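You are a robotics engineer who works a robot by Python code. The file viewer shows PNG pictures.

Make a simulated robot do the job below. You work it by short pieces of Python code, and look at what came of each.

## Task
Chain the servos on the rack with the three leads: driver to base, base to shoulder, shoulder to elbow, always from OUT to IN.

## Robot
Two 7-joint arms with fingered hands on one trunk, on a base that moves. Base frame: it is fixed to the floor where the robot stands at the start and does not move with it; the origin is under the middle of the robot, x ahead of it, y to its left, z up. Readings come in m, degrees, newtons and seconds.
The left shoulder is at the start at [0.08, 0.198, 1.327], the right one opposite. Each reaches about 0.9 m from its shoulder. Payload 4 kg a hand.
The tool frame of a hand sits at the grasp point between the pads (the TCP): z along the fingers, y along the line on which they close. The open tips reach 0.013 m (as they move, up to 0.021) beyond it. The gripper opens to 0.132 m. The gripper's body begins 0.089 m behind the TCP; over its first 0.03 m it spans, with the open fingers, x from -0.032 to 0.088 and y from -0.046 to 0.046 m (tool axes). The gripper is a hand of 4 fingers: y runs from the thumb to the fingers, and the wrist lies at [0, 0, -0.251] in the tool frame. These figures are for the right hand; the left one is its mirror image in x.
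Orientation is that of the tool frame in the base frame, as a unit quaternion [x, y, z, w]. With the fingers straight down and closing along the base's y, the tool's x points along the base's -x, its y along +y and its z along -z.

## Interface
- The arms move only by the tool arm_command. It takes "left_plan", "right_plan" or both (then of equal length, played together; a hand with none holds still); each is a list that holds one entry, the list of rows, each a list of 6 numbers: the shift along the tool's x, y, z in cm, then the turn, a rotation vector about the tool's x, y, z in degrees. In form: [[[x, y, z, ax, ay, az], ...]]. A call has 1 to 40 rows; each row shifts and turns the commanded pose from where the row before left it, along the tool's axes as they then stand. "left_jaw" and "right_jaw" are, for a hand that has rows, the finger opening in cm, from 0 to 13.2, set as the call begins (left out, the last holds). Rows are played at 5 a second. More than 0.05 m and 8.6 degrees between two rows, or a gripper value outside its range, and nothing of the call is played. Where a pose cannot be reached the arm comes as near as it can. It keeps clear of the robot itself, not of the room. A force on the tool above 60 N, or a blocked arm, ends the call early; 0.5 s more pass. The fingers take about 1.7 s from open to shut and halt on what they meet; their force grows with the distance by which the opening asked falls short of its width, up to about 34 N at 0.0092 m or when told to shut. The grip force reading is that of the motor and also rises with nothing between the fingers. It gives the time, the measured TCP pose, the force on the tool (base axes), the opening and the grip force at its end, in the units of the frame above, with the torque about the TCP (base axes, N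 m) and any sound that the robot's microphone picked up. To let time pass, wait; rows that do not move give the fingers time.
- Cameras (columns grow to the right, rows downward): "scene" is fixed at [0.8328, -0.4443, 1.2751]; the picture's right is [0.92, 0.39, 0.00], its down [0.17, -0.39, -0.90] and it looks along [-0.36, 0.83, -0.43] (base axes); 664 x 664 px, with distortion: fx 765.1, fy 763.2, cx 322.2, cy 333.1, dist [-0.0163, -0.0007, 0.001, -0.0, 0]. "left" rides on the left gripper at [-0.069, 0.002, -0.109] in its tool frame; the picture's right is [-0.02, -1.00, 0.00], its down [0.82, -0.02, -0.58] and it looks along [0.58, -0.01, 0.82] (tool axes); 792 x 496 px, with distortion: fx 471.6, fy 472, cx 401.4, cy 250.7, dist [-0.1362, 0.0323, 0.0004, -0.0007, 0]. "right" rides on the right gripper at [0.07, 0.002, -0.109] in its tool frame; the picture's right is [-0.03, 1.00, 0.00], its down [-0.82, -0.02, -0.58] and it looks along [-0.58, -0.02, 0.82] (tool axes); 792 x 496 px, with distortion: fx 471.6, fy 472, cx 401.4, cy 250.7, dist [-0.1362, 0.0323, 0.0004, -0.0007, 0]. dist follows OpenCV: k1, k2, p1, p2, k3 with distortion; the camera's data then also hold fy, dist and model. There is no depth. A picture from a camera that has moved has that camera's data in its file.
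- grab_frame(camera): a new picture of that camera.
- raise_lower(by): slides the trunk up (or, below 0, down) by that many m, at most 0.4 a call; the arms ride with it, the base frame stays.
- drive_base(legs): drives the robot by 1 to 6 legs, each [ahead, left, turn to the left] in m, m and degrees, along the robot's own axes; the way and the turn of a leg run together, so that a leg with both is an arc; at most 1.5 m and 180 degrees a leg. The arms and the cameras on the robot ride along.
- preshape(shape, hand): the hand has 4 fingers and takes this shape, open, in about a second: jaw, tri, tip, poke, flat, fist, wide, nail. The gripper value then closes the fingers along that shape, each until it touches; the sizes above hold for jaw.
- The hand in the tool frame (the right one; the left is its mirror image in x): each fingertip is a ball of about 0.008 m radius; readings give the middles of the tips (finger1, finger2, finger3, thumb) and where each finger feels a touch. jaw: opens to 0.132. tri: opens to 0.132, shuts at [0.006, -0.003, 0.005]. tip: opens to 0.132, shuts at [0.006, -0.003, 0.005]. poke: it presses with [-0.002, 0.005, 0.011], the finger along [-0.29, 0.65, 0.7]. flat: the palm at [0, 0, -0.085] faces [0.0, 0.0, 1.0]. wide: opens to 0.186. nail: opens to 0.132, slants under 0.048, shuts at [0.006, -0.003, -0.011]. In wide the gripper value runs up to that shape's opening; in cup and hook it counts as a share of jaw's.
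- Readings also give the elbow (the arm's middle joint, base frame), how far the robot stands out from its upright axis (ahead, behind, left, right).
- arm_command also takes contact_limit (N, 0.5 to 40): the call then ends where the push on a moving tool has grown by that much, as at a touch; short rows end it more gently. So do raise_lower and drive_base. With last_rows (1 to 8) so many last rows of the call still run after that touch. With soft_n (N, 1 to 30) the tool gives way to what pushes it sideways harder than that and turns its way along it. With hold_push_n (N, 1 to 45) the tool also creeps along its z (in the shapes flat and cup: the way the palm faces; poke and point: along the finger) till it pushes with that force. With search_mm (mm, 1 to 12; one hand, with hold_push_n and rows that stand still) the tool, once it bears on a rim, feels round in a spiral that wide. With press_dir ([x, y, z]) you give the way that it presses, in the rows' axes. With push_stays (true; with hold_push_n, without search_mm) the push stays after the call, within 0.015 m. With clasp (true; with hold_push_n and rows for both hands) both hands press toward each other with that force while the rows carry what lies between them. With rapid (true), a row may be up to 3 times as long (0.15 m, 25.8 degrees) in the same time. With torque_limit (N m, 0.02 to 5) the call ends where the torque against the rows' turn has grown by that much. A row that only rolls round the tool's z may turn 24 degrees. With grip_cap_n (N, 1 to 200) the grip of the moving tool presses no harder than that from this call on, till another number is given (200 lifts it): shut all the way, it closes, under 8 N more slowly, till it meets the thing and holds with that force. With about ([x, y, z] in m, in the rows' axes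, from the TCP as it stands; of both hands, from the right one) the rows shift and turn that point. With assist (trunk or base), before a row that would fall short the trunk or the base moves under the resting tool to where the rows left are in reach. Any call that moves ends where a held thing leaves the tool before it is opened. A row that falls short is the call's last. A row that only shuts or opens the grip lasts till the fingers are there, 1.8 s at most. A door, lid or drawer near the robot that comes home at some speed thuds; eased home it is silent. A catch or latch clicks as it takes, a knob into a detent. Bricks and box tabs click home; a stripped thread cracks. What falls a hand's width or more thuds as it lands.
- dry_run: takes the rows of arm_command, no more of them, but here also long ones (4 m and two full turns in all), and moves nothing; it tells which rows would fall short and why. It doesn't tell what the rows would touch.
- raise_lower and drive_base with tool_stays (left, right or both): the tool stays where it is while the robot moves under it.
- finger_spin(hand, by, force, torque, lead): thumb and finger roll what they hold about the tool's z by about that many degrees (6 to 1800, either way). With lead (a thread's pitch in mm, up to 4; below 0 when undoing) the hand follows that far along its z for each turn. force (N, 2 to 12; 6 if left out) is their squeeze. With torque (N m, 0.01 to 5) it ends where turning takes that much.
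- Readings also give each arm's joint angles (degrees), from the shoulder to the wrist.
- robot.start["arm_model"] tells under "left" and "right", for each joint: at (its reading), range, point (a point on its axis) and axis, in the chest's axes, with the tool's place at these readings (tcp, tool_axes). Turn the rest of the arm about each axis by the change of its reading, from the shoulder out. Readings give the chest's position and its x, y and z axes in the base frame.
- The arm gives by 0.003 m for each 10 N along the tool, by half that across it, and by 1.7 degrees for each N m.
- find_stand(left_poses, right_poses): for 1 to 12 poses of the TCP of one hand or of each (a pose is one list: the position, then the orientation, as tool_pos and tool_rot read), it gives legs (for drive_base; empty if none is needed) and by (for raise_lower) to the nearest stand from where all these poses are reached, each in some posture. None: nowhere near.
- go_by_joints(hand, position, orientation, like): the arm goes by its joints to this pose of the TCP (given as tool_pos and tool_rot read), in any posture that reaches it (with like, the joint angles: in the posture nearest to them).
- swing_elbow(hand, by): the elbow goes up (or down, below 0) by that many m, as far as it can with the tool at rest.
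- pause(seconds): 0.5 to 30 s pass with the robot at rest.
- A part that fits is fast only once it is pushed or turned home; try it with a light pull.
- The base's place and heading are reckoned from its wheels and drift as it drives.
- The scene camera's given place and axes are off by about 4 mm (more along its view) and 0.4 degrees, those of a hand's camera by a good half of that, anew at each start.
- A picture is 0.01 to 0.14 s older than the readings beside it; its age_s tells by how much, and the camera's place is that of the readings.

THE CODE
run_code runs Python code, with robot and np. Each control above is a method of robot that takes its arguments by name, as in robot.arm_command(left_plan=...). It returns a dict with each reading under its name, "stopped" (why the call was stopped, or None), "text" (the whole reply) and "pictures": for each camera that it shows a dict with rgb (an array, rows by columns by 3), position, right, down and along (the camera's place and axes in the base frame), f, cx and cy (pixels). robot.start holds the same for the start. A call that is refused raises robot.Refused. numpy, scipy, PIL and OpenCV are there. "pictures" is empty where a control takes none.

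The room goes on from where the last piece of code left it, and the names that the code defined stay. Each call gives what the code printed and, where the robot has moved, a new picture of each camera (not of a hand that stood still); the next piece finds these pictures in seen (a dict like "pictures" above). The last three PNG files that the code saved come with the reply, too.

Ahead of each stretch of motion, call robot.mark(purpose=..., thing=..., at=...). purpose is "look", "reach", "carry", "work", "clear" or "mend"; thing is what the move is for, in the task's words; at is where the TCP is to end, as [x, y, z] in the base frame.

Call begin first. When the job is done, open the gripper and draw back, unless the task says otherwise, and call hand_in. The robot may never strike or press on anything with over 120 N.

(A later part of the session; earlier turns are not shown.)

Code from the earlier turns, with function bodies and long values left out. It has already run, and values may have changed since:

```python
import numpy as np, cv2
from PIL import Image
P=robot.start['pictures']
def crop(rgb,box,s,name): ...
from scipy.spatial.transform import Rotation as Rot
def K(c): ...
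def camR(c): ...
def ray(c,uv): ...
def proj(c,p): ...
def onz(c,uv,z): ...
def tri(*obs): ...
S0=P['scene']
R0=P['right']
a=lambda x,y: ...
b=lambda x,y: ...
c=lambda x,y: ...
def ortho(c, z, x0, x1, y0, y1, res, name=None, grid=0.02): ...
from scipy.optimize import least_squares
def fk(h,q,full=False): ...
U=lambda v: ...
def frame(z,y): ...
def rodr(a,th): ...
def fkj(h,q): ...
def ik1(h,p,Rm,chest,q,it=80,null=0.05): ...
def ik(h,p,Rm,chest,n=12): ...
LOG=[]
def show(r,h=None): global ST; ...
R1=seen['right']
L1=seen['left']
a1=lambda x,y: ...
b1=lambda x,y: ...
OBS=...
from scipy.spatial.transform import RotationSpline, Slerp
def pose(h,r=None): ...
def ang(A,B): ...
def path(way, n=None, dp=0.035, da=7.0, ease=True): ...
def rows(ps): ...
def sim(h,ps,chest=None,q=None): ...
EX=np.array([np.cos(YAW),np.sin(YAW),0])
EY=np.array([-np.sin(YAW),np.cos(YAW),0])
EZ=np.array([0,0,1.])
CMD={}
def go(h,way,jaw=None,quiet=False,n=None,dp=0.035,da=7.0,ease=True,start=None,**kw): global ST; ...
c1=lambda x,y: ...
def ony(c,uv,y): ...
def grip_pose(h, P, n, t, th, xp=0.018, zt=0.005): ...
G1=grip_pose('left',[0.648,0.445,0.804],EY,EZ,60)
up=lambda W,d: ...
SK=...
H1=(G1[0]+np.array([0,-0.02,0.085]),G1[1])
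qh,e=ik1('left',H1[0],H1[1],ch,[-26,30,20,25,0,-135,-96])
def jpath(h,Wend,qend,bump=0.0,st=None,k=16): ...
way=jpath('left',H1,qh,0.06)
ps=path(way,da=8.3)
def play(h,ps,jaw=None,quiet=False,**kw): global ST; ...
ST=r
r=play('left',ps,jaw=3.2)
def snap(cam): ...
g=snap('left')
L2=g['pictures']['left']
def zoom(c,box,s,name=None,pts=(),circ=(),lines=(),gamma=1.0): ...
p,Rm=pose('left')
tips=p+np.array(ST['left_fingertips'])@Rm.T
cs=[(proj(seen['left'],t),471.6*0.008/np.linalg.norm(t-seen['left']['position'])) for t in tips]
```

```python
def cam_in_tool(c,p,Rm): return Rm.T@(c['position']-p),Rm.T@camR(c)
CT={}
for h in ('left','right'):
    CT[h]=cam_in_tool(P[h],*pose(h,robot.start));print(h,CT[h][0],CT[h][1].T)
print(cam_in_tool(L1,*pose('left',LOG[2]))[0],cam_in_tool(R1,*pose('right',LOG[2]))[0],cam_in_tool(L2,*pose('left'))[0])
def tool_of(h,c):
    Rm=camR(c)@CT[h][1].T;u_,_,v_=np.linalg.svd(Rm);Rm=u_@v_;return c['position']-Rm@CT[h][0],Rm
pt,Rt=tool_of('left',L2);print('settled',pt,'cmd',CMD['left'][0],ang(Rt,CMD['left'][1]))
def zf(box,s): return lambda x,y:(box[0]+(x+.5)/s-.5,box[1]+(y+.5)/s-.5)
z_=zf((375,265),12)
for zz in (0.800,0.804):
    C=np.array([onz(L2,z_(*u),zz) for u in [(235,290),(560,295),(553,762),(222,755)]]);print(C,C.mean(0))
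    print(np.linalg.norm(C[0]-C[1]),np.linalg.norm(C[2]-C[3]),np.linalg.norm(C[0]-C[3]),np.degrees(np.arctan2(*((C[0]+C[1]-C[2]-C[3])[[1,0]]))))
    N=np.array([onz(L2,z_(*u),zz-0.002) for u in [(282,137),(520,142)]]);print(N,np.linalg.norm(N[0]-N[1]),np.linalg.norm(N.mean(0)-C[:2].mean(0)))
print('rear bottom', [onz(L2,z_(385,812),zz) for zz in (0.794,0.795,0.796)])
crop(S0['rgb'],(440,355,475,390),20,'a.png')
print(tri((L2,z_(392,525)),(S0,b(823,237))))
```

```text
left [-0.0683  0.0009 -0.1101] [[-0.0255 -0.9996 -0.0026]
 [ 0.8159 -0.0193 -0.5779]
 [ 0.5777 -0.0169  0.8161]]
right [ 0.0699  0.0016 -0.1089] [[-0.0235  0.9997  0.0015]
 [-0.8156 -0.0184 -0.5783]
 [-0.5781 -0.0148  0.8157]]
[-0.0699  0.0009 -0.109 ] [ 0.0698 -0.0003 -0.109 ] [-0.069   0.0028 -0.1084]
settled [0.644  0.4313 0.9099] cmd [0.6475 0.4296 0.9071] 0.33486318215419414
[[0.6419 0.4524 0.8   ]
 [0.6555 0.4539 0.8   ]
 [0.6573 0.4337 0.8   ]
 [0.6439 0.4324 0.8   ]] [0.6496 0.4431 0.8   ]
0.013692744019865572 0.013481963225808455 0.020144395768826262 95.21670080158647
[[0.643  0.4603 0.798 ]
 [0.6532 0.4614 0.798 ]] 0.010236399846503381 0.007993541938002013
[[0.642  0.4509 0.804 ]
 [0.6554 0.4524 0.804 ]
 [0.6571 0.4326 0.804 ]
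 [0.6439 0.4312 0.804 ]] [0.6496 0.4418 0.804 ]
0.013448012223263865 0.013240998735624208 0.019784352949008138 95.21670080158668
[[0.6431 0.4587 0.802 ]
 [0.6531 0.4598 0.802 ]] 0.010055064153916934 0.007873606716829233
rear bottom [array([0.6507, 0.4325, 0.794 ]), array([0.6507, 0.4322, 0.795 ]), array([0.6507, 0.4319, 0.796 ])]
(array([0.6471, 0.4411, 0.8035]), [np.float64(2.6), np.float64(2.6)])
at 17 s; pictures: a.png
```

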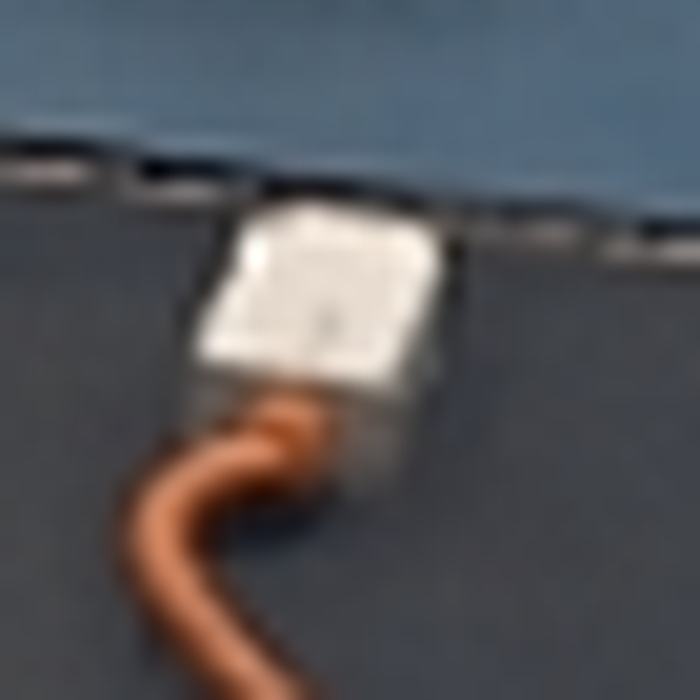

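```python
CTN={'left':np.array([-0.069,0.002,-0.109]),'right':np.array([0.070,0.0015,-0.109])}
CT={h:(CTN[h],CT[h][1]) for h in CT}
DC={'left':np.array([0.0011,-0.0002,0.]),'right':np.zeros(3)}   # camera place correction, camera axes
def fix(h,c):
    d=dict(c);d['position']=c['position']+camR(c)@DC[h];return d
def here(h,c=None):
    # best estimate of the present tool pose: the one the camera data imply
    c=c or snap(h)['pictures'][h];return tool_of(h,c)
def plug_flat(c,cor,z):
    C=np.array([onz(c,u,z) for u in cor]);n=U((C[0]+C[1]-C[2]-C[3])*[1,1,0])
    print('plug centre',C.mean(0),'yaw',round(np.degrees(np.arctan2(n[1],n[0])),1),'W',round(500*(np.linalg.norm(C[0]-C[1])+np.linalg.norm(C[2]-C[3])),2),'L',round(500*(np.linalg.norm(C[0]-C[3])+np.linalg.norm(C[1]-C[2])),2))
    return C.mean(0),n
pc,n=plug_flat(fix('left',L2),[z_(*u) for u in [(235,290),(560,295),(553,762),(222,755)]],0.803)
G1=grip_pose('left',pc-0.003*n,n,EZ,60)
robot.mark(purpose='reach',thing='left plug of the orange lead',at=list(map(float,G1[0])))
r=go('left',[up(G1,0.016)],start=here('left',L2),jaw=2.5,dp=0.02)
```

```text
plug centre [0.6507 0.4425 0.803 ] yaw 95.2 W 13.41 L 19.94
time: 18.4
left_tool_pos: [0.6522, 0.4425, 0.8376]
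left_tool_rot: [0.639, -0.585, -0.368, -0.338]
left_wrist_force: [0.6, 0.1, -0.2]
left_wrist_torque: [0.02, -0.01, -0.01]
left_width: 0.0256
left_grip_force: 0.1
left_shape: tip
left_fingertips: [[-0.0179, 0.0198, 0.0048], [0.0181, 0.0202, 0.0054], [0.0179, -0.0199, 0.0053], [-0.0175, -0.0211, 0.0052]]
left_joint angles: [-27.3, 40.6, 1.7, 27.7, -0.9, -132.4, -96.7]
left_elbow: [0.4249, 0.3514, 1.1037]
left joints allow a turn about the tool's z of: [70.0, -270.0]
chest position: [0.1266, 0.2654, 1.3302]
stopped: None err mm [ 1.6 -1.6  0.5] deg 0.23
at 18 s; pictures: scene, left
```

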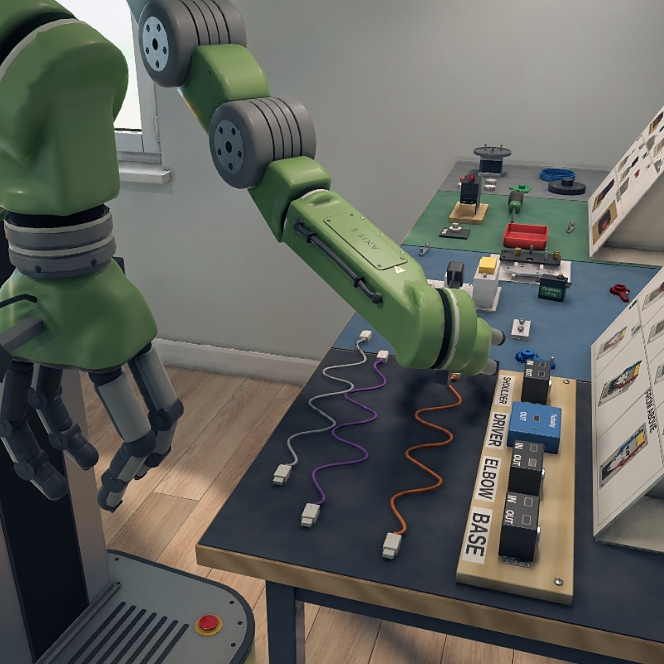

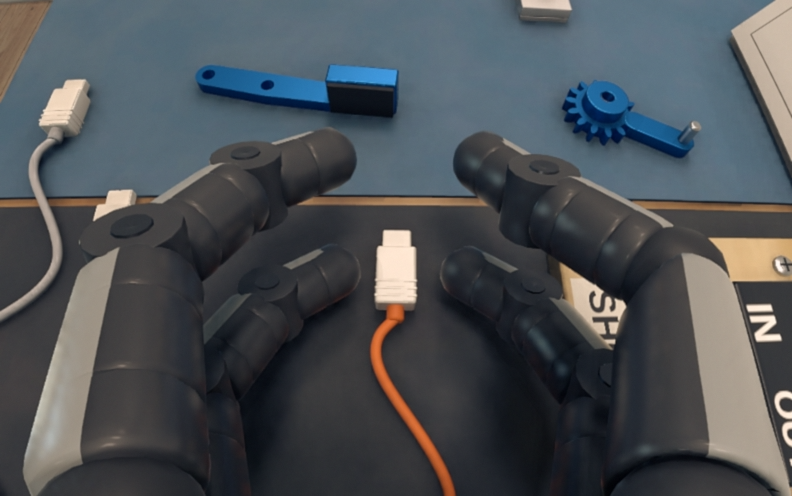

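```python
L3=seen['left']
p,Rm=here('left',L3);print(p)
tips=p+np.array(ST['left_fingertips'])@Rm.T
cf=fix('left',L3)
cs=[(proj(cf,t),471.6*0.008/np.linalg.norm(t-cf['position'])) for t in tips]
zoom(L3,(290,115,520,335),4.5,'a.png',circ=cs,gamma=0.7)
zoom(L3,(360,220,435,330),9,'b.png')
```

```text
[0.6526 0.4418 0.8366]
at 18 s; pictures: a.png, b.png
```

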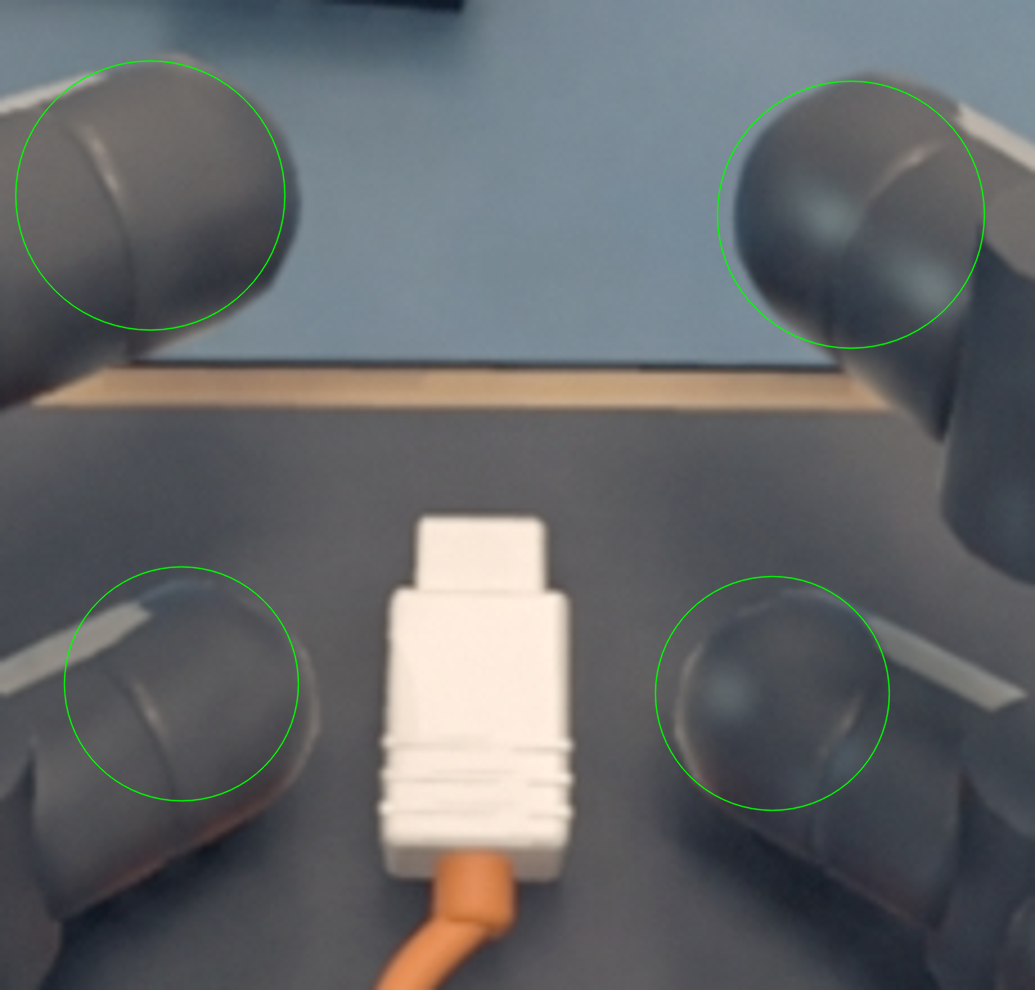

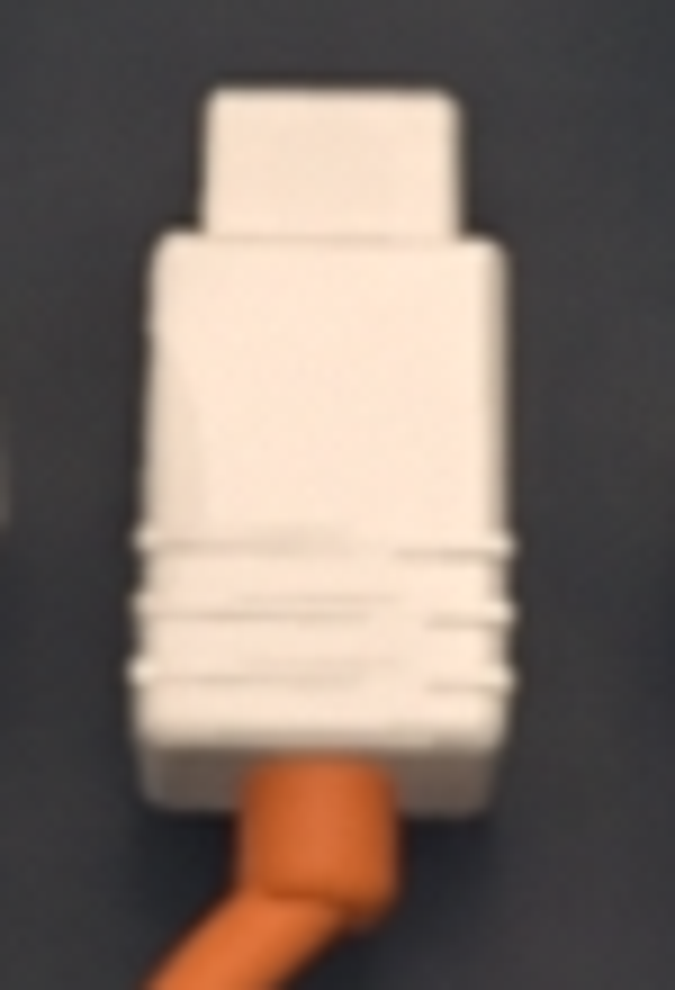

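```python
DC['left']=np.zeros(3)
z_=zf((360,220),9)
cor=[z_(*u) for u in [(155,233),(507,240),(507,748),(137,742)]]
for zz in (0.801,0.803,0.805): pc,n=plug_flat(L3,cor,zz)
pc,n=plug_flat(L3,cor,0.803)
G1=grip_pose('left',pc-0.003*n,n,EZ,60)
st=here('left',L3);print((G1[0]-st[0])*1000,ang(G1[1],st[1]))
ps=[st,(G1[0]+[0,0,0.009],G1[1])]+[up(G1,d) for d in (0.005,0.002,0.0,-0.002,-0.004,-0.006)]
r=play('left',ps,contact_limit=3)
```

```text
plug centre [0.6516 0.4421 0.801 ] yaw 95.1 W 13.73 L 20.81
plug centre [0.6517 0.4413 0.803 ] yaw 95.1 W 13.55 L 20.53
plug centre [0.6517 0.4405 0.805 ] yaw 95.1 W 13.37 L 20.25
plug centre [0.6517 0.4413 0.803 ] yaw 95.1 W 13.55 L 20.53
[ -1.1062   1.1893 -15.5274] 0.1602129567549195
time: 19.8
left_tool_pos: [0.6522, 0.444, 0.8277]
left_tool_rot: [0.638, -0.586, -0.367, -0.339]
left_wrist_force: [-0.1, 0.7, 1.1]
left_wrist_torque: [0.02, 0.03, 0.01]
left_width: 0.0259
left_grip_force: 0.2
left_shape: tip
left_fingertips: [[-0.0179, 0.0198, 0.0048], [0.0177, 0.0204, 0.0053], [0.0179, -0.0199, 0.0053], [-0.0175, -0.0211, 0.0052]]
left_touch: [-, [0.0235, 0.0208, 0.0134], -, -]
left_joint angles: [-27.2, 44.5, -2.0, 23.6, -3.1, -128.0, -96.8]
left_elbow: [0.4305, 0.3498, 1.1104]
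left joints allow a turn about the tool's z of: [70.0, -270.0]
chest position: [0.1268, 0.2655, 1.3301]
stopped in row 4 (left hand): the force on the tool changed by as much as was asked; the commanded pose now lies on the row's line, as far along as the tool got
stopped: stopped in row 4 (left hand): the force on the tool changed by as much as was asked; the commanded pose now lies on the row's line, as far along as the tool got err mm [ 0.7  1.  12.6] deg 0.32
at 20 s; pictures: scene, left
```

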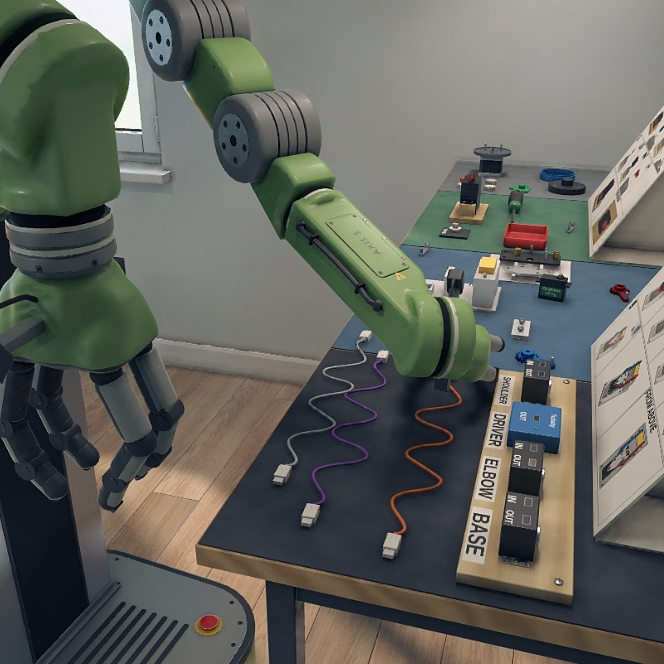

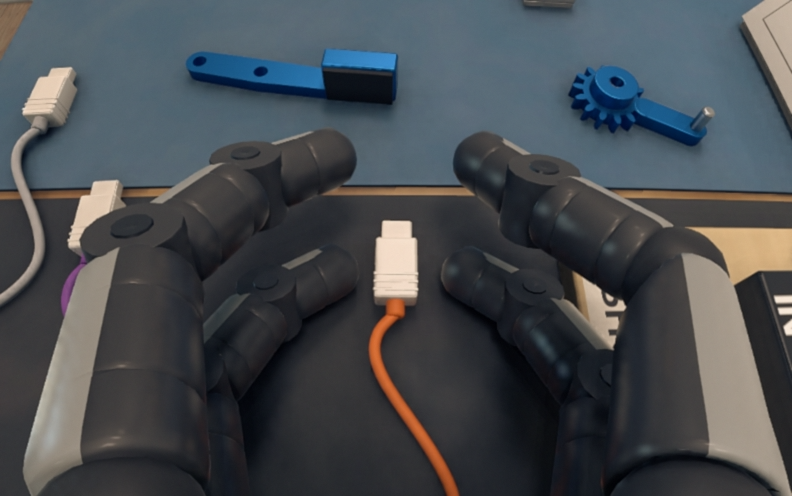

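```python
L4=seen['left']
p,Rm=here('left',L4);print(p,'P',p+Rm@[0.018,0,0.005])
zoom(L4,(360,210,435,325),9,'b.png')
```

```text
[0.6524 0.4445 0.8273] P [0.6528 0.4398 0.8092]
at 20 s; pictures: b.png
```

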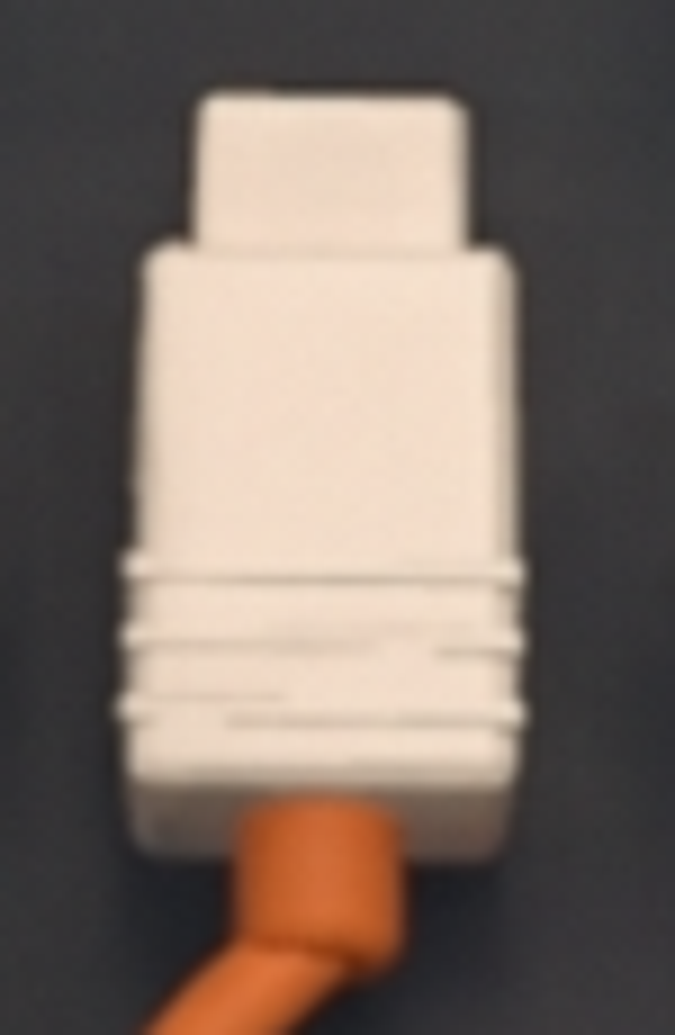

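```python
z_=zf((360,210),9)
cor=[z_(*u) for u in [(144,245),(517,253),(520,790),(126,783)]]
for zz in (0.806,0.808,0.810):
    pc,n=plug_flat(L4,cor,zz)
    print('  rear bottom for T=8,9',[(onz(L4,z_(320,862),zz-T)-pc)@n for T in (0.007,0.008,0.009)])
pc,n=plug_flat(L4,cor,0.808);Pn=p+Rm@[0.018,0,0.005];w=np.cross(n,EZ)
print('P rel plug n,w',(Pn-pc)@n,(Pn-pc)@w)
```

```text
plug centre [0.6515 0.4414 0.806 ] yaw 95.2 W 13.28 L 20.15
  rear bottom for T=8,9 [np.float64(-0.010461717072841138), np.float64(-0.01013687285139952), np.float64(-0.009812028629957836)]
plug centre [0.6516 0.4406 0.808 ] yaw 95.2 W 13.08 L 19.86
  rear bottom for T=8,9 [np.float64(-0.010273875972207887), np.float64(-0.00994903175076627), np.float64(-0.009624187529324651)]
plug centre [0.6516 0.4398 0.81  ] yaw 95.2 W 12.89 L 19.56
  rear bottom for T=8,9 [np.float64(-0.010086034871574672), np.float64(-0.009761190650133054), np.float64(-0.009436346428691436)]
plug centre [0.6516 0.4406 0.808 ] yaw 95.2 W 13.08 L 19.86
P rel plug n,w -0.0009268103119480106 0.0011559270301050887
at 20 s; pictures: none, as the robot has not moved
```

```python
def cmd(h,rw,jaw=None,quiet=False,**kw):
    global ST
    args={h+'_plan':[[[float(x) for x in r_] for r_ in rw]]}
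    if jaw is not None: args[h+'_jaw']=jaw
    if 'press_dir' in kw: kw['press_dir']=[float(x) for x in kw['press_dir']]
    if 'about' in kw: kw['about']=[float(x) for x in kw['about']]
    r=robot.arm_command(**args,**kw);CMD[h]=None
    if quiet: ST=r;LOG.append({k:v for k,v in r.items() if k!='pictures'})
    else: show(r,h)
    return r
def wrow(Rm,d,rv=(0,0,0)): return np.r_[Rm.T@np.array(d,float)*100,Rm.T@np.array(rv,float)]
Z6=np.zeros(6)
r=cmd('left',[wrow(Rm,-0.002*n-0.001*w),Z6,Z6,Z6,Z6],jaw=0,grip_cap_n=14,hold_push_n=3,press_dir=Rm.T@-EZ)
```

```text
time: 21.2
left_tool_pos: [0.6517, 0.4412, 0.827]
left_tool_rot: [0.638, -0.586, -0.367, -0.339]
left_wrist_force: [0.2, -0.2, 0.1]
left_mean force: [-0.39, 0.02, 1.03]
left_wrist_torque: [0.0, 0.02, -0.02]
left_width: 0.0027
left_grip_force: 13.7
left_shape: tip
left_fingertips: [[-0.0182, 0.005, 0.0047], [0.0178, 0.0119, 0.0056], [0.0176, -0.0126, 0.0045], [-0.0183, -0.007, 0.0058]]
left_touch: [-, [0.0189, 0.0053, 0.0042], [0.0186, -0.0067, 0.0047], -]
left_joint angles: [-27.5, 44.6, -2.1, 23.4, -2.9, -128.1, -96.4]
left_elbow: [0.4321, 0.3475, 1.112]
left joints allow a turn about the tool's z of: [70.0, -260.0]
chest position: [0.1265, 0.2653, 1.3302]
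at 21 s; pictures: scene, left
```

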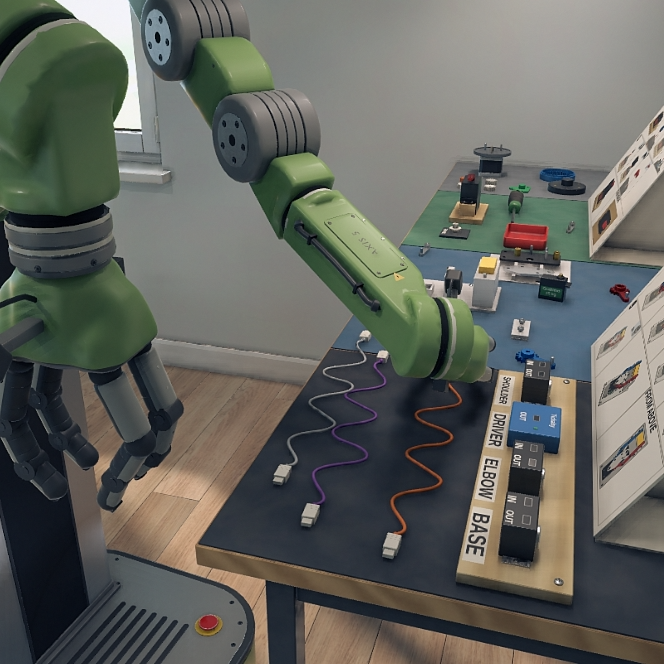

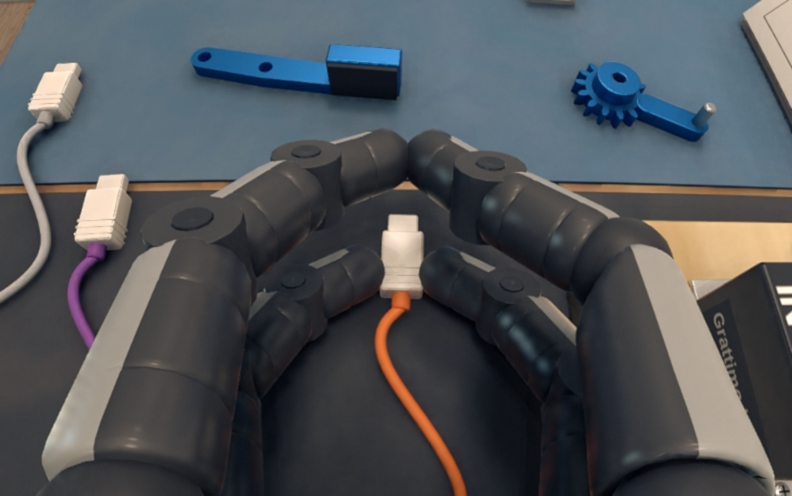

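```python
L5=seen['left'];st=here('left',L5)
robot.mark(purpose='carry',thing='orange lead plug to driver OUT',at=[0.745,0.315,0.86])
ps=[st]+[up(st,d) for d in (0.004,0.012,0.022,0.034,0.046)]
r=play('left',ps)
```

```text
time: 22.8
left_tool_pos: [0.6498, 0.4419, 0.874]
left_tool_rot: [0.639, -0.586, -0.366, -0.339]
left_wrist_force: [0.7, 0.9, 0.4]
left_wrist_torque: [0.0, -0.03, 0.01]
left_width: 0.0034
left_grip_force: 13.5
left_shape: tip
left_fingertips: [[-0.0184, 0.0036, 0.003], [0.0179, 0.011, 0.0052], [0.018, -0.0121, 0.0049], [-0.018, -0.0062, 0.0046]]
left_touch: [-, [0.0181, 0.0057, 0.0062], [0.0177, -0.007, 0.005], -]
left_joint angles: [-27.5, 29.9, 13.9, 36.4, 5.8, -145.0, -95.9]
left_elbow: [0.4056, 0.3615, 1.0883]
left joints allow a turn about the tool's z of: [70.0, -260.0]
chest position: [0.1263, 0.2655, 1.3302]
stopped: None err mm [-0.2  0.3  0.7] deg 0.23
at 23 s; pictures: scene, left
```

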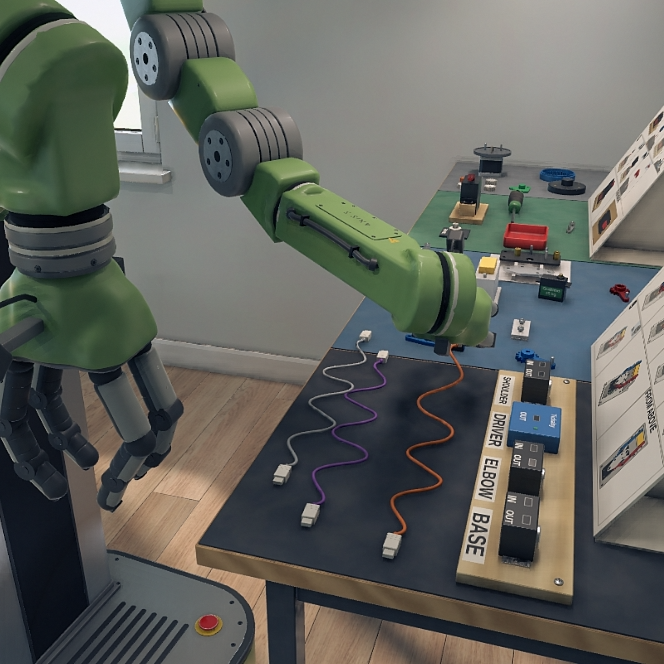

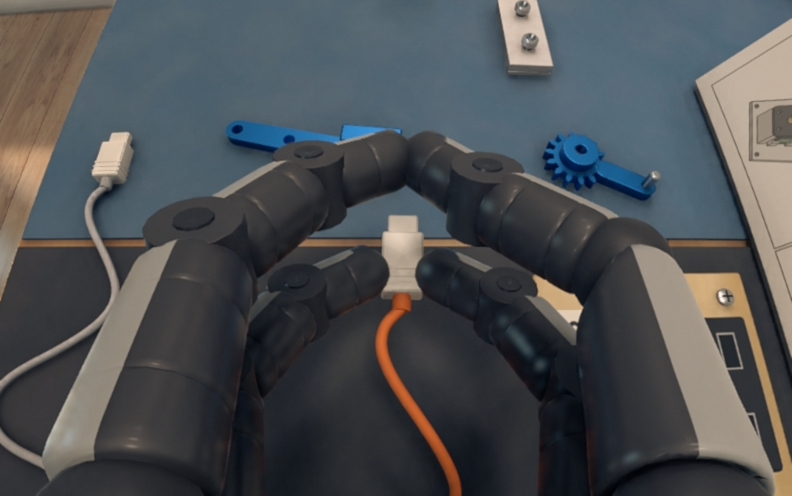

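```python
L6=seen['left']
def ins_pose(h,sock,hgt,ip,iR,yaw=None):
    # ip: nose-tip centre in tool; iR: columns w,t,n of the plug in tool.  Plug n -> down, t -> toward the robot
    ex=EX if yaw is None else np.array([np.cos(yaw),np.sin(yaw),0])
    Wp=np.array([np.cross(-ex,-EZ),-ex,-EZ]).T
    Rm=Wp@iR.T;return np.array(sock)+[0,0,hgt]-Rm@ip,Rm
def inhand(th,Pt,dn=0.021,dt=-0.0045):
    th=np.radians(th);n=np.array([-np.cos(th),0,np.sin(th)]);t=np.array([-np.sin(th),0,-np.cos(th)])
    return np.array(Pt)+dn*n+dt*t,np.array([np.cross(t,n),t,n]).T
ip,iR=inhand(60,[0.018,-0.0005,0.005])
SK['drv']=[0.767,0.314,0.834]
HI=ins_pose('left',SK['drv'],0.035,ip,iR);print(HI)
st=CMD['left']
mid=((st[0]+HI[0])/2+[0,0,0.03],Slerp([0,1],Rot.from_matrix([st[1],HI[1]]))(0.5).as_matrix())
ps=path([st,mid,HI]);print(len(ps));print(sim('left',ps).round(0)[::3])
d=robot.dry_run(left_plan=[rows(ps)]);print(d['text'])
if 'every row' in d['text']:
    robot.mark(purpose='carry',thing='orange lead plug to driver OUT',at=list(map(float,ins_pose('left',SK['drv'],0,ip,iR)[0])))
    r=play('left',ps)
```

```text
(array([0.7446, 0.3112, 0.8853]), array([[ 0.8614,  0.1028,  0.4974],
       [ 0.089 , -0.9947,  0.0514],
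       [ 0.5   ,  0.    , -0.866 ]]))
20
[[ -27.   29.   19.   30.    4. -142.  -96.    0.]
 [ -25.   28.   29.   26.   12. -142.  -86.    0.]
 [ -23.   24.   40.   25.   20. -140.  -74.    0.]
 [ -21.   19.   49.   28.   24. -133.  -64.    0.]
 [ -20.   11.   55.   35.   24. -122.  -55.    0.]
 [ -20.    3.   56.   43.   21. -107.  -47.    0.]
 [ -21.   -3.   53.   51.   14.  -91.  -37.    0.]]
every row is in reach
left fingertips at the last pose, as now bent (base frame): [[0.732, 0.306, 0.873], [0.764, 0.302, 0.89], [0.762, 0.325, 0.89], [0.731, 0.316, 0.873]]
time: 27.2
left_tool_pos: [0.7446, 0.3121, 0.8851]
left_tool_rot: [0.966, 0.049, 0.255, -0.015]
left_wrist_force: [0.3, -0.5, 0.1]
left_wrist_torque: [0.0, -0.02, -0.02]
left_width: 0.0033
left_grip_force: 13.9
left_shape: tip
left_fingertips: [[-0.0184, 0.0036, 0.003], [0.0179, 0.011, 0.0052], [0.018, -0.0121, 0.0049], [-0.018, -0.0062, 0.0046]]
left_touch: [-, [0.0185, 0.0063, 0.0046], [0.0181, -0.0066, 0.005], -]
left_joint angles: [-21.9, 4.6, 33.6, 68.2, 15.4, -95.8, -34.4]
left_elbow: [0.3389, 0.4127, 1.0538]
left joints allow a turn about the tool's z of: [130.0, -200.0]
chest position: [0.1261, 0.2657, 1.3302]
stopped: None err mm [ 0.   0.9 -0.2] deg 0.47
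at 27 s; pictures: scene, left
```

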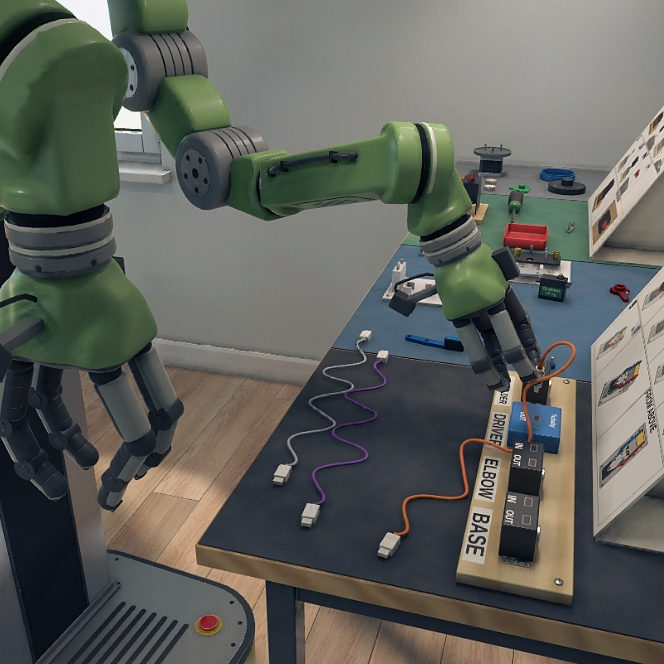

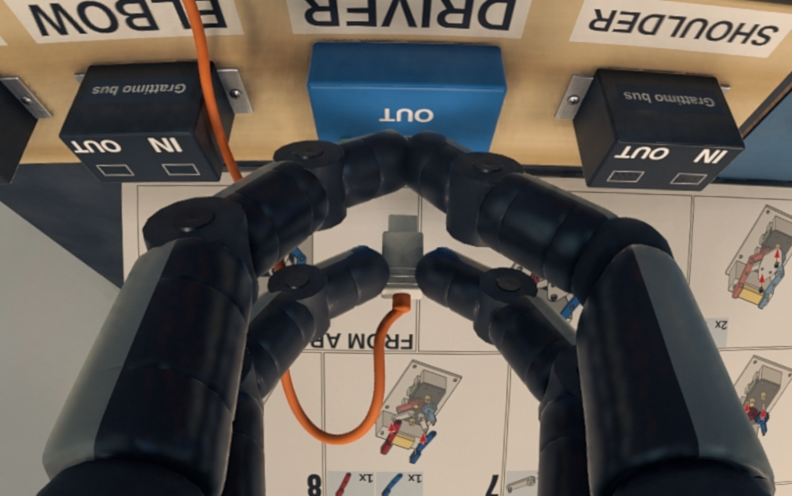

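```python
L7=seen['left'];S7=seen['scene']
zoom(L7,(0,30,300,200),4,'a.png',gamma=0.7)
zoom(L7,(490,30,790,200),4,'b.png',gamma=0.7)
zoom(L7,(290,30,520,330),4,'c.png',gamma=0.7)
```

```text
at 27 s; pictures: a.png, b.png, c.png
```

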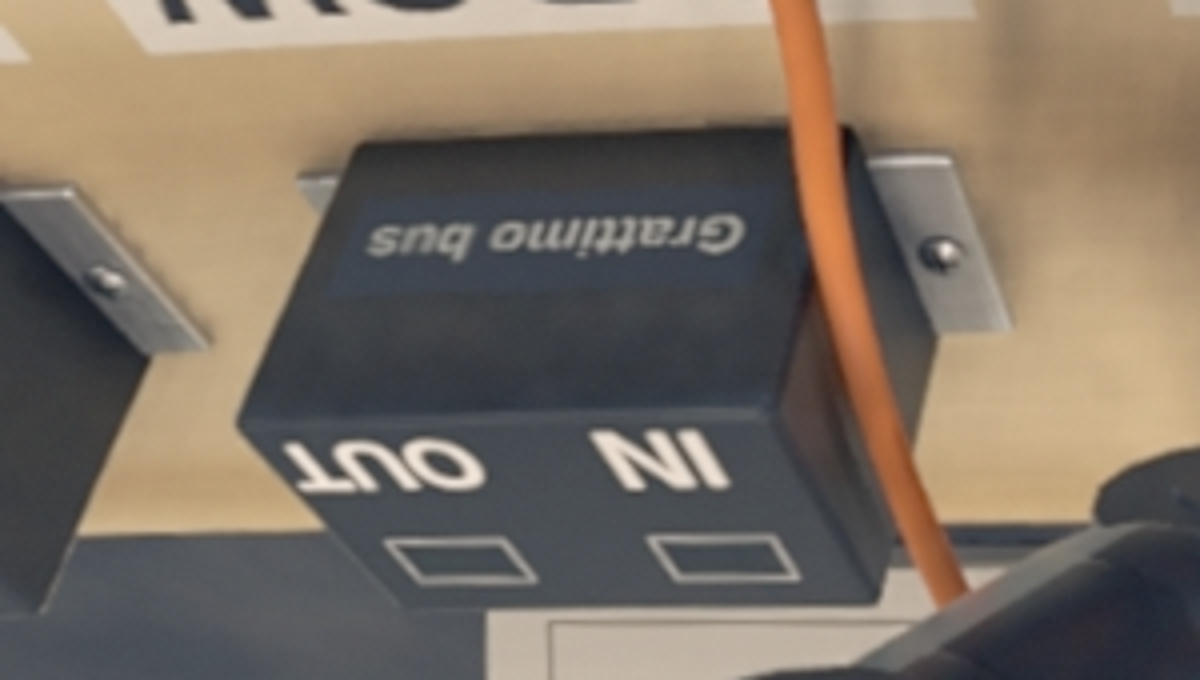

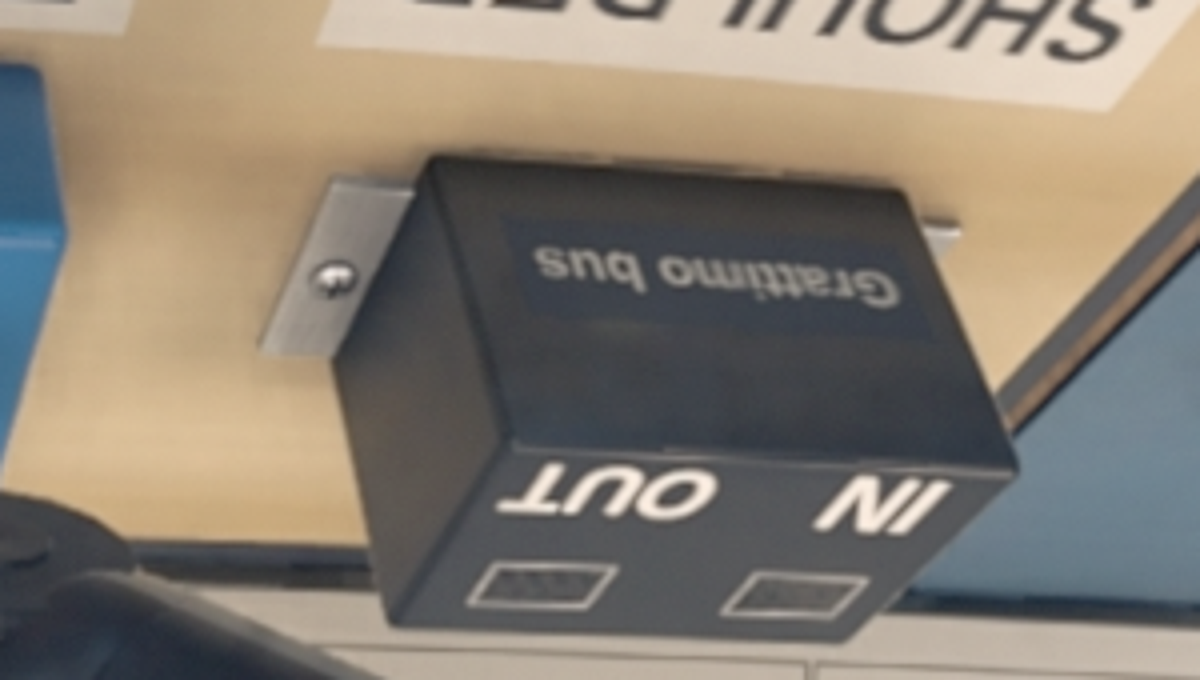

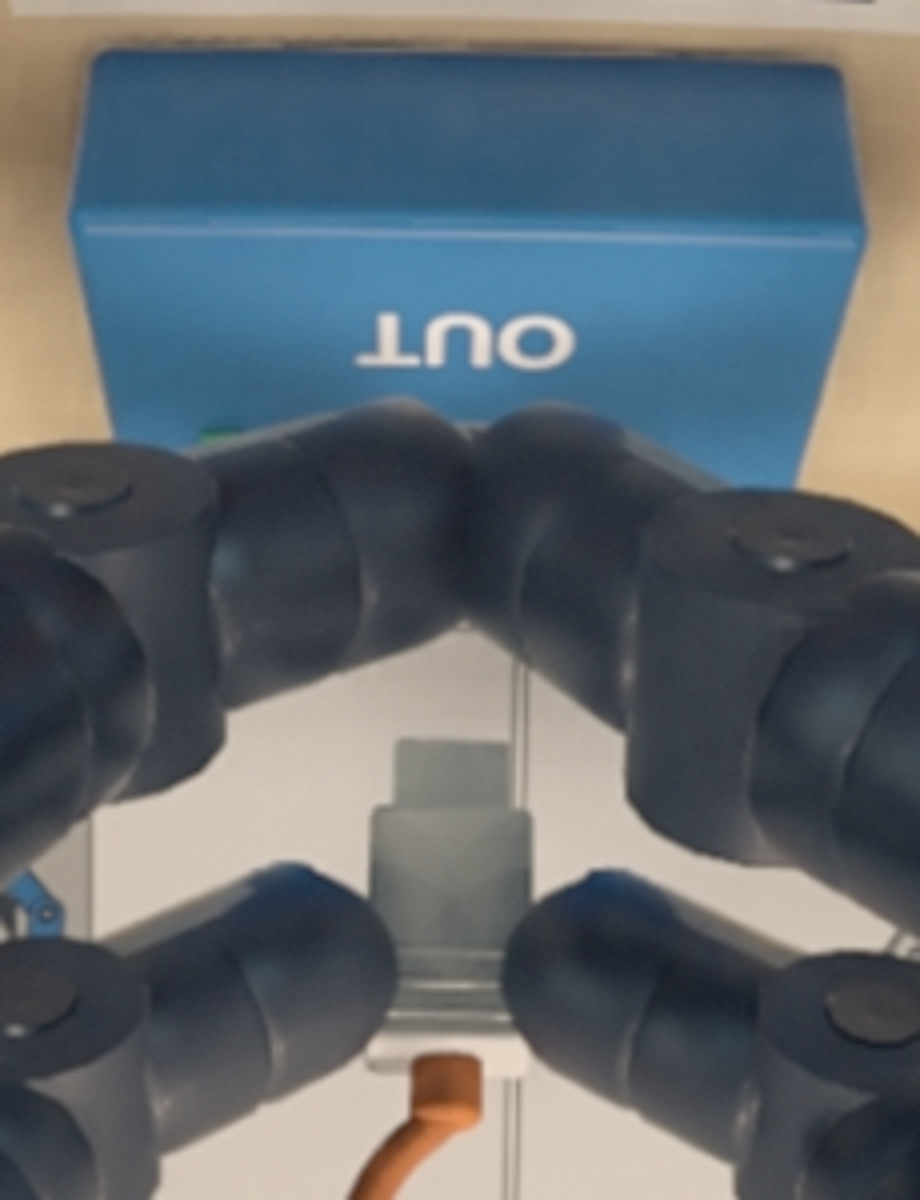

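```python
zoom(S7,(480,335,590,470),8,'a.png',gamma=0.8)
zoom(L6,(660,260,792,460),5,'b.png',gamma=0.7)
```

```text
at 27 s; pictures: a.png, b.png
```

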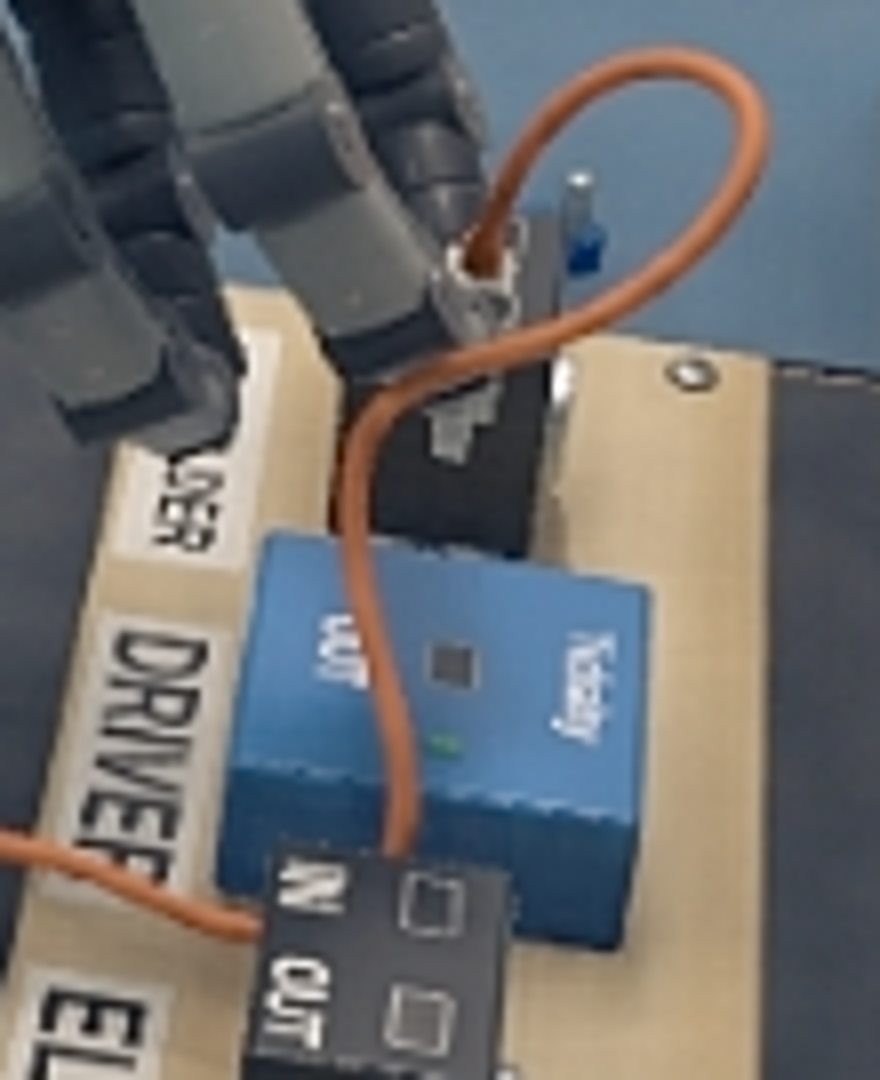

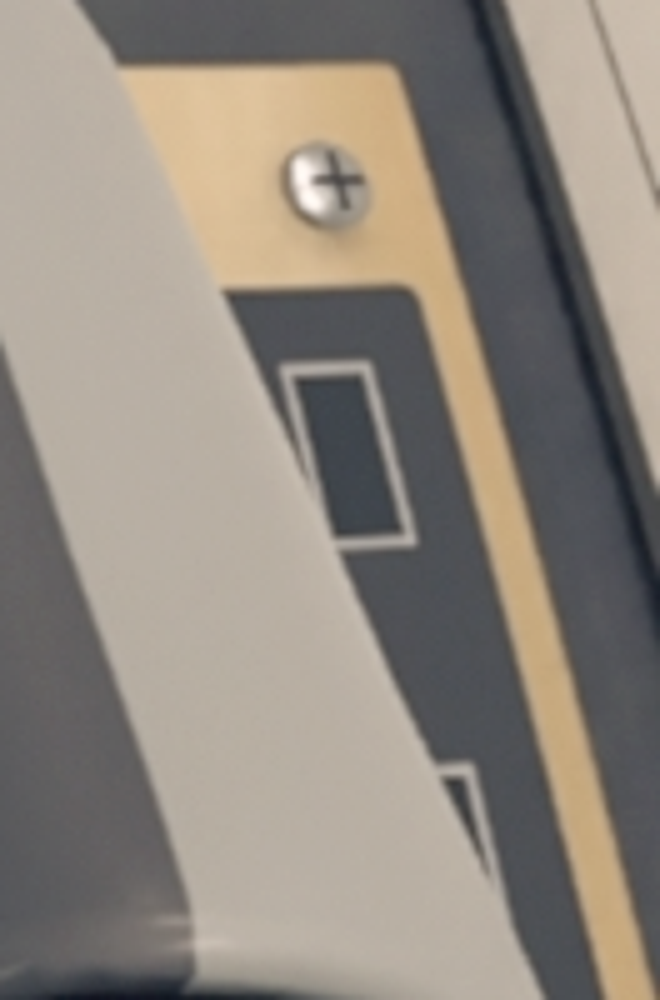

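```python
za,zb,zc=zf((0,30),4),zf((490,30),4),zf((290,30),4);z6=zf((660,260),5);zs=zf((480,335),8)
VIEW={'S':S0,'R0':R0,'R1':R1,'L6':L6,'L7':L7}
PRI={'S':(8e-3,0.6),'R0':(8e-3,0.5),'R1':(2.5e-3,0.3),'L6':(1e-3,0.25),'L7':(1e-3,0.25)}
OB=[]
nm={id(S0):'S',id(R0):'R0',id(R1):'R1'}
for k,o in OBS.items():
    for c_,uv in o: OB.append((k,nm[id(c_)],uv))
OB+=[('elbOUT','L7',za(462,561)),('elbIN','L7',za(723.5,559)),('es','L7',za(941,254)),('bs','L7',za(106,281)),('shOUT','L7',zb(541.5,585.5)),('shIN','L7',zb(796,595.5)),('ss','L7',zb(334,279)),
 ('txt','L7',zc(466,341)),('screw2','L6',z6(326,185)),('shIN','L6',z6(347.5,455)),('es','R1',a1(1120,588)),('bs','R1',a1(653,652)),('ss','R1',b1(640,369)),('txt','R1',b1(265,393)),
 ('drvOUT','S',zs(453,664)),('elbIN','S',zs(432,904)),('elbOUT','S',zs(420,1019)),('screw2','S',zs(692,374)),('led','S',zs(444,746)),('txt','S',a(332,345))]
def moved(c,d):
    e=dict(c);Rn=Rot.from_rotvec(d[3:]).as_matrix()@camR(c);e['position']=c['position']+d[:3];e['right'],e['down'],e['along']=Rn.T;return e
def BA(verbose=True):
    names=sorted({o[0] for o in OB});vs=list(VIEW)
    X0=np.array([tri(*[(VIEW[v],uv) for k,v,uv in OB if k==n_])[0] for n_ in names])
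    def un(x): return dict(zip(names,x[:3*len(names)].reshape(-1,3))),dict(zip(vs,x[3*len(names):].reshape(-1,6)))
    def f(x):
        X,D=un(x);C={v:moved(VIEW[v],D[v]) for v in vs};res=[]
        for k,v,uv in OB: res+=list((proj(C[v],X[k])-uv)/0.4)
        for v in vs: res+=list(D[v][:3]/PRI[v][0])+list(np.degrees(D[v][3:])/PRI[v][1])
        zz=np.array([X[k][2] for k in ('baseOUT','baseIN','elbOUT','elbIN','shOUT','shIN')]);res+=list((zz-zz.mean())/3e-4)
        res+=[(X['drvOUT'][2]-X['txt'][2])/2e-4,(X['drvOUT'][2]-X['led'][2])/5e-4]
        return np.array(res)
    s_=least_squares(f,np.r_[X0.ravel(),np.zeros(6*len(vs))],x_scale=1e-3,loss='soft_l1')
    X,D=un(s_.x)
    if verbose:
        for k in names: print(k,X[k])
        for v in vs: print(v,(D[v][:3]*1000).round(1),np.degrees(D[v][3:]).round(2))
        rr=f(s_.x)[:2*len(OB)].reshape(-1,2)*0.4;print('rms px',rr.std(),[(OB[i][:2],rr[i].round(1)) for i in np.argsort(-np.abs(rr).max(1))[:3]])
    return X,{v:moved(VIEW[v],D[v]) for v in vs}
X,CAM=BA()
dv=X['shIN']-X['baseOUT'];print('yaw',np.degrees(np.arctan2(-dv[0],dv[1])))
print('socket frame',[onz(CAM['L7'],za(*u),X['elbIN'][2]) for u in [(648,538),(771,538),(800,580),(675,580)]])
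```

```text
baseIN [0.7869 0.1457 0.8483]
baseOUT [0.7896 0.1198 0.8483]
bs [0.7808 0.1615 0.8162]
drvOUT [0.7693 0.3159 0.8354]
elbIN [0.7777 0.2348 0.8485]
elbOUT [0.7804 0.2092 0.8484]
es [0.7718 0.2501 0.8159]
led [0.7716 0.294  0.8355]
screw1 [0.8243 0.0933 0.8137]
screw2 [0.7869 0.456  0.8134]
shIN [0.7579 0.4226 0.8484]
shOUT [0.7608 0.397  0.8483]
ss [0.7583 0.3807 0.8158]
txt [0.7551 0.3145 0.8353]
S [2.8 8.9 1.9] [-0.02  0.28 -0.16]
R0 [3.5 7.3 0.1] [ 0.09 -0.32  0.27]
R1 [1.  0.1 1.2] [-0.02 -0.18  0.11]
L6 [0.3 0.3 0.2] [-0.   -0.06 -0.02]
L7 [-0.6 -0.5 -0.4] [ 0.07  0.15 -0.14]
rms px 0.09552501715890532 [(('elbOUT', 'R0'), array([0.1, 0.3])), (('es', 'R1'), array([0.2, 0. ])), (('drvOUT', 'S'), array([-0.2,  0. ]))]
yaw 5.9676653509345385
socket frame [array([0.775 , 0.2287, 0.8485]), array([0.7739, 0.2402, 0.8485]), array([0.7805, 0.2411, 0.8485]), array([0.7817, 0.2291, 0.8485])]
at 27 s; pictures: none, as the robot has not moved
```

```python
from scipy.ndimage import map_coordinates
PW,PT,PLn,NW,NT,NL=0.013,0.008,0.020,0.010,0.005,0.008
def box_edges(w,t,n0,n1):
    V=np.array([[a_*w/2,b_*t/2,c_] for c_ in (n0,n1) for a_,b_ in ((-1,-1),(1,-1),(1,1),(-1,1))])
    return [(V[i],V[j]) for i,j in [(0,1),(1,2),(2,3),(3,0),(4,5),(5,6),(6,7),(7,4),(0,4),(1,5),(2,6),(3,7)]]
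# plug frame: columns w,t,n ; origin at the nose tip centre
def plug_lines(c,p,Rm,col=(0,255,0)):
    return [(proj(c,p+Rm@e0),proj(c,p+Rm@e1),col) for e0,e1 in box_edges(PW,PT,-NL-PLn,-NL)+box_edges(NW,NT,-NL,0)]
def sock_lines(c,s_,col=(255,0,0)):
    V=[np.array(s_)+EY*a_*0.0059+EX*b_*0.00335 for a_,b_ in ((-1,-1),(1,-1),(1,1),(-1,1))]
    return [(proj(c,V[i]),proj(c,V[(i+1)%4]),col) for i in range(4)]
def withimg(c,src): d=dict(c);d['rgb']=src['rgb'];return d
SC=CAM['S']
zoom(L5,(365,205,440,315),9,'a.png')
zoom(L7,(365,205,440,315),9,'b.png',gamma=0.8)
pt,Rt=tool_of('left',CAM['L7'])
zoom(S7,(515,355,560,430),14,'c.png',lines=plug_lines(SC,pt+Rt@ip,Rt@iR)+sock_lines(SC,X['drvOUT']),gamma=0.8)
print('nose',pt+Rt@ip)
```

```text
nose [0.7667 0.3146 0.868 ]
at 27 s; pictures: a.png, b.png, c.png
```

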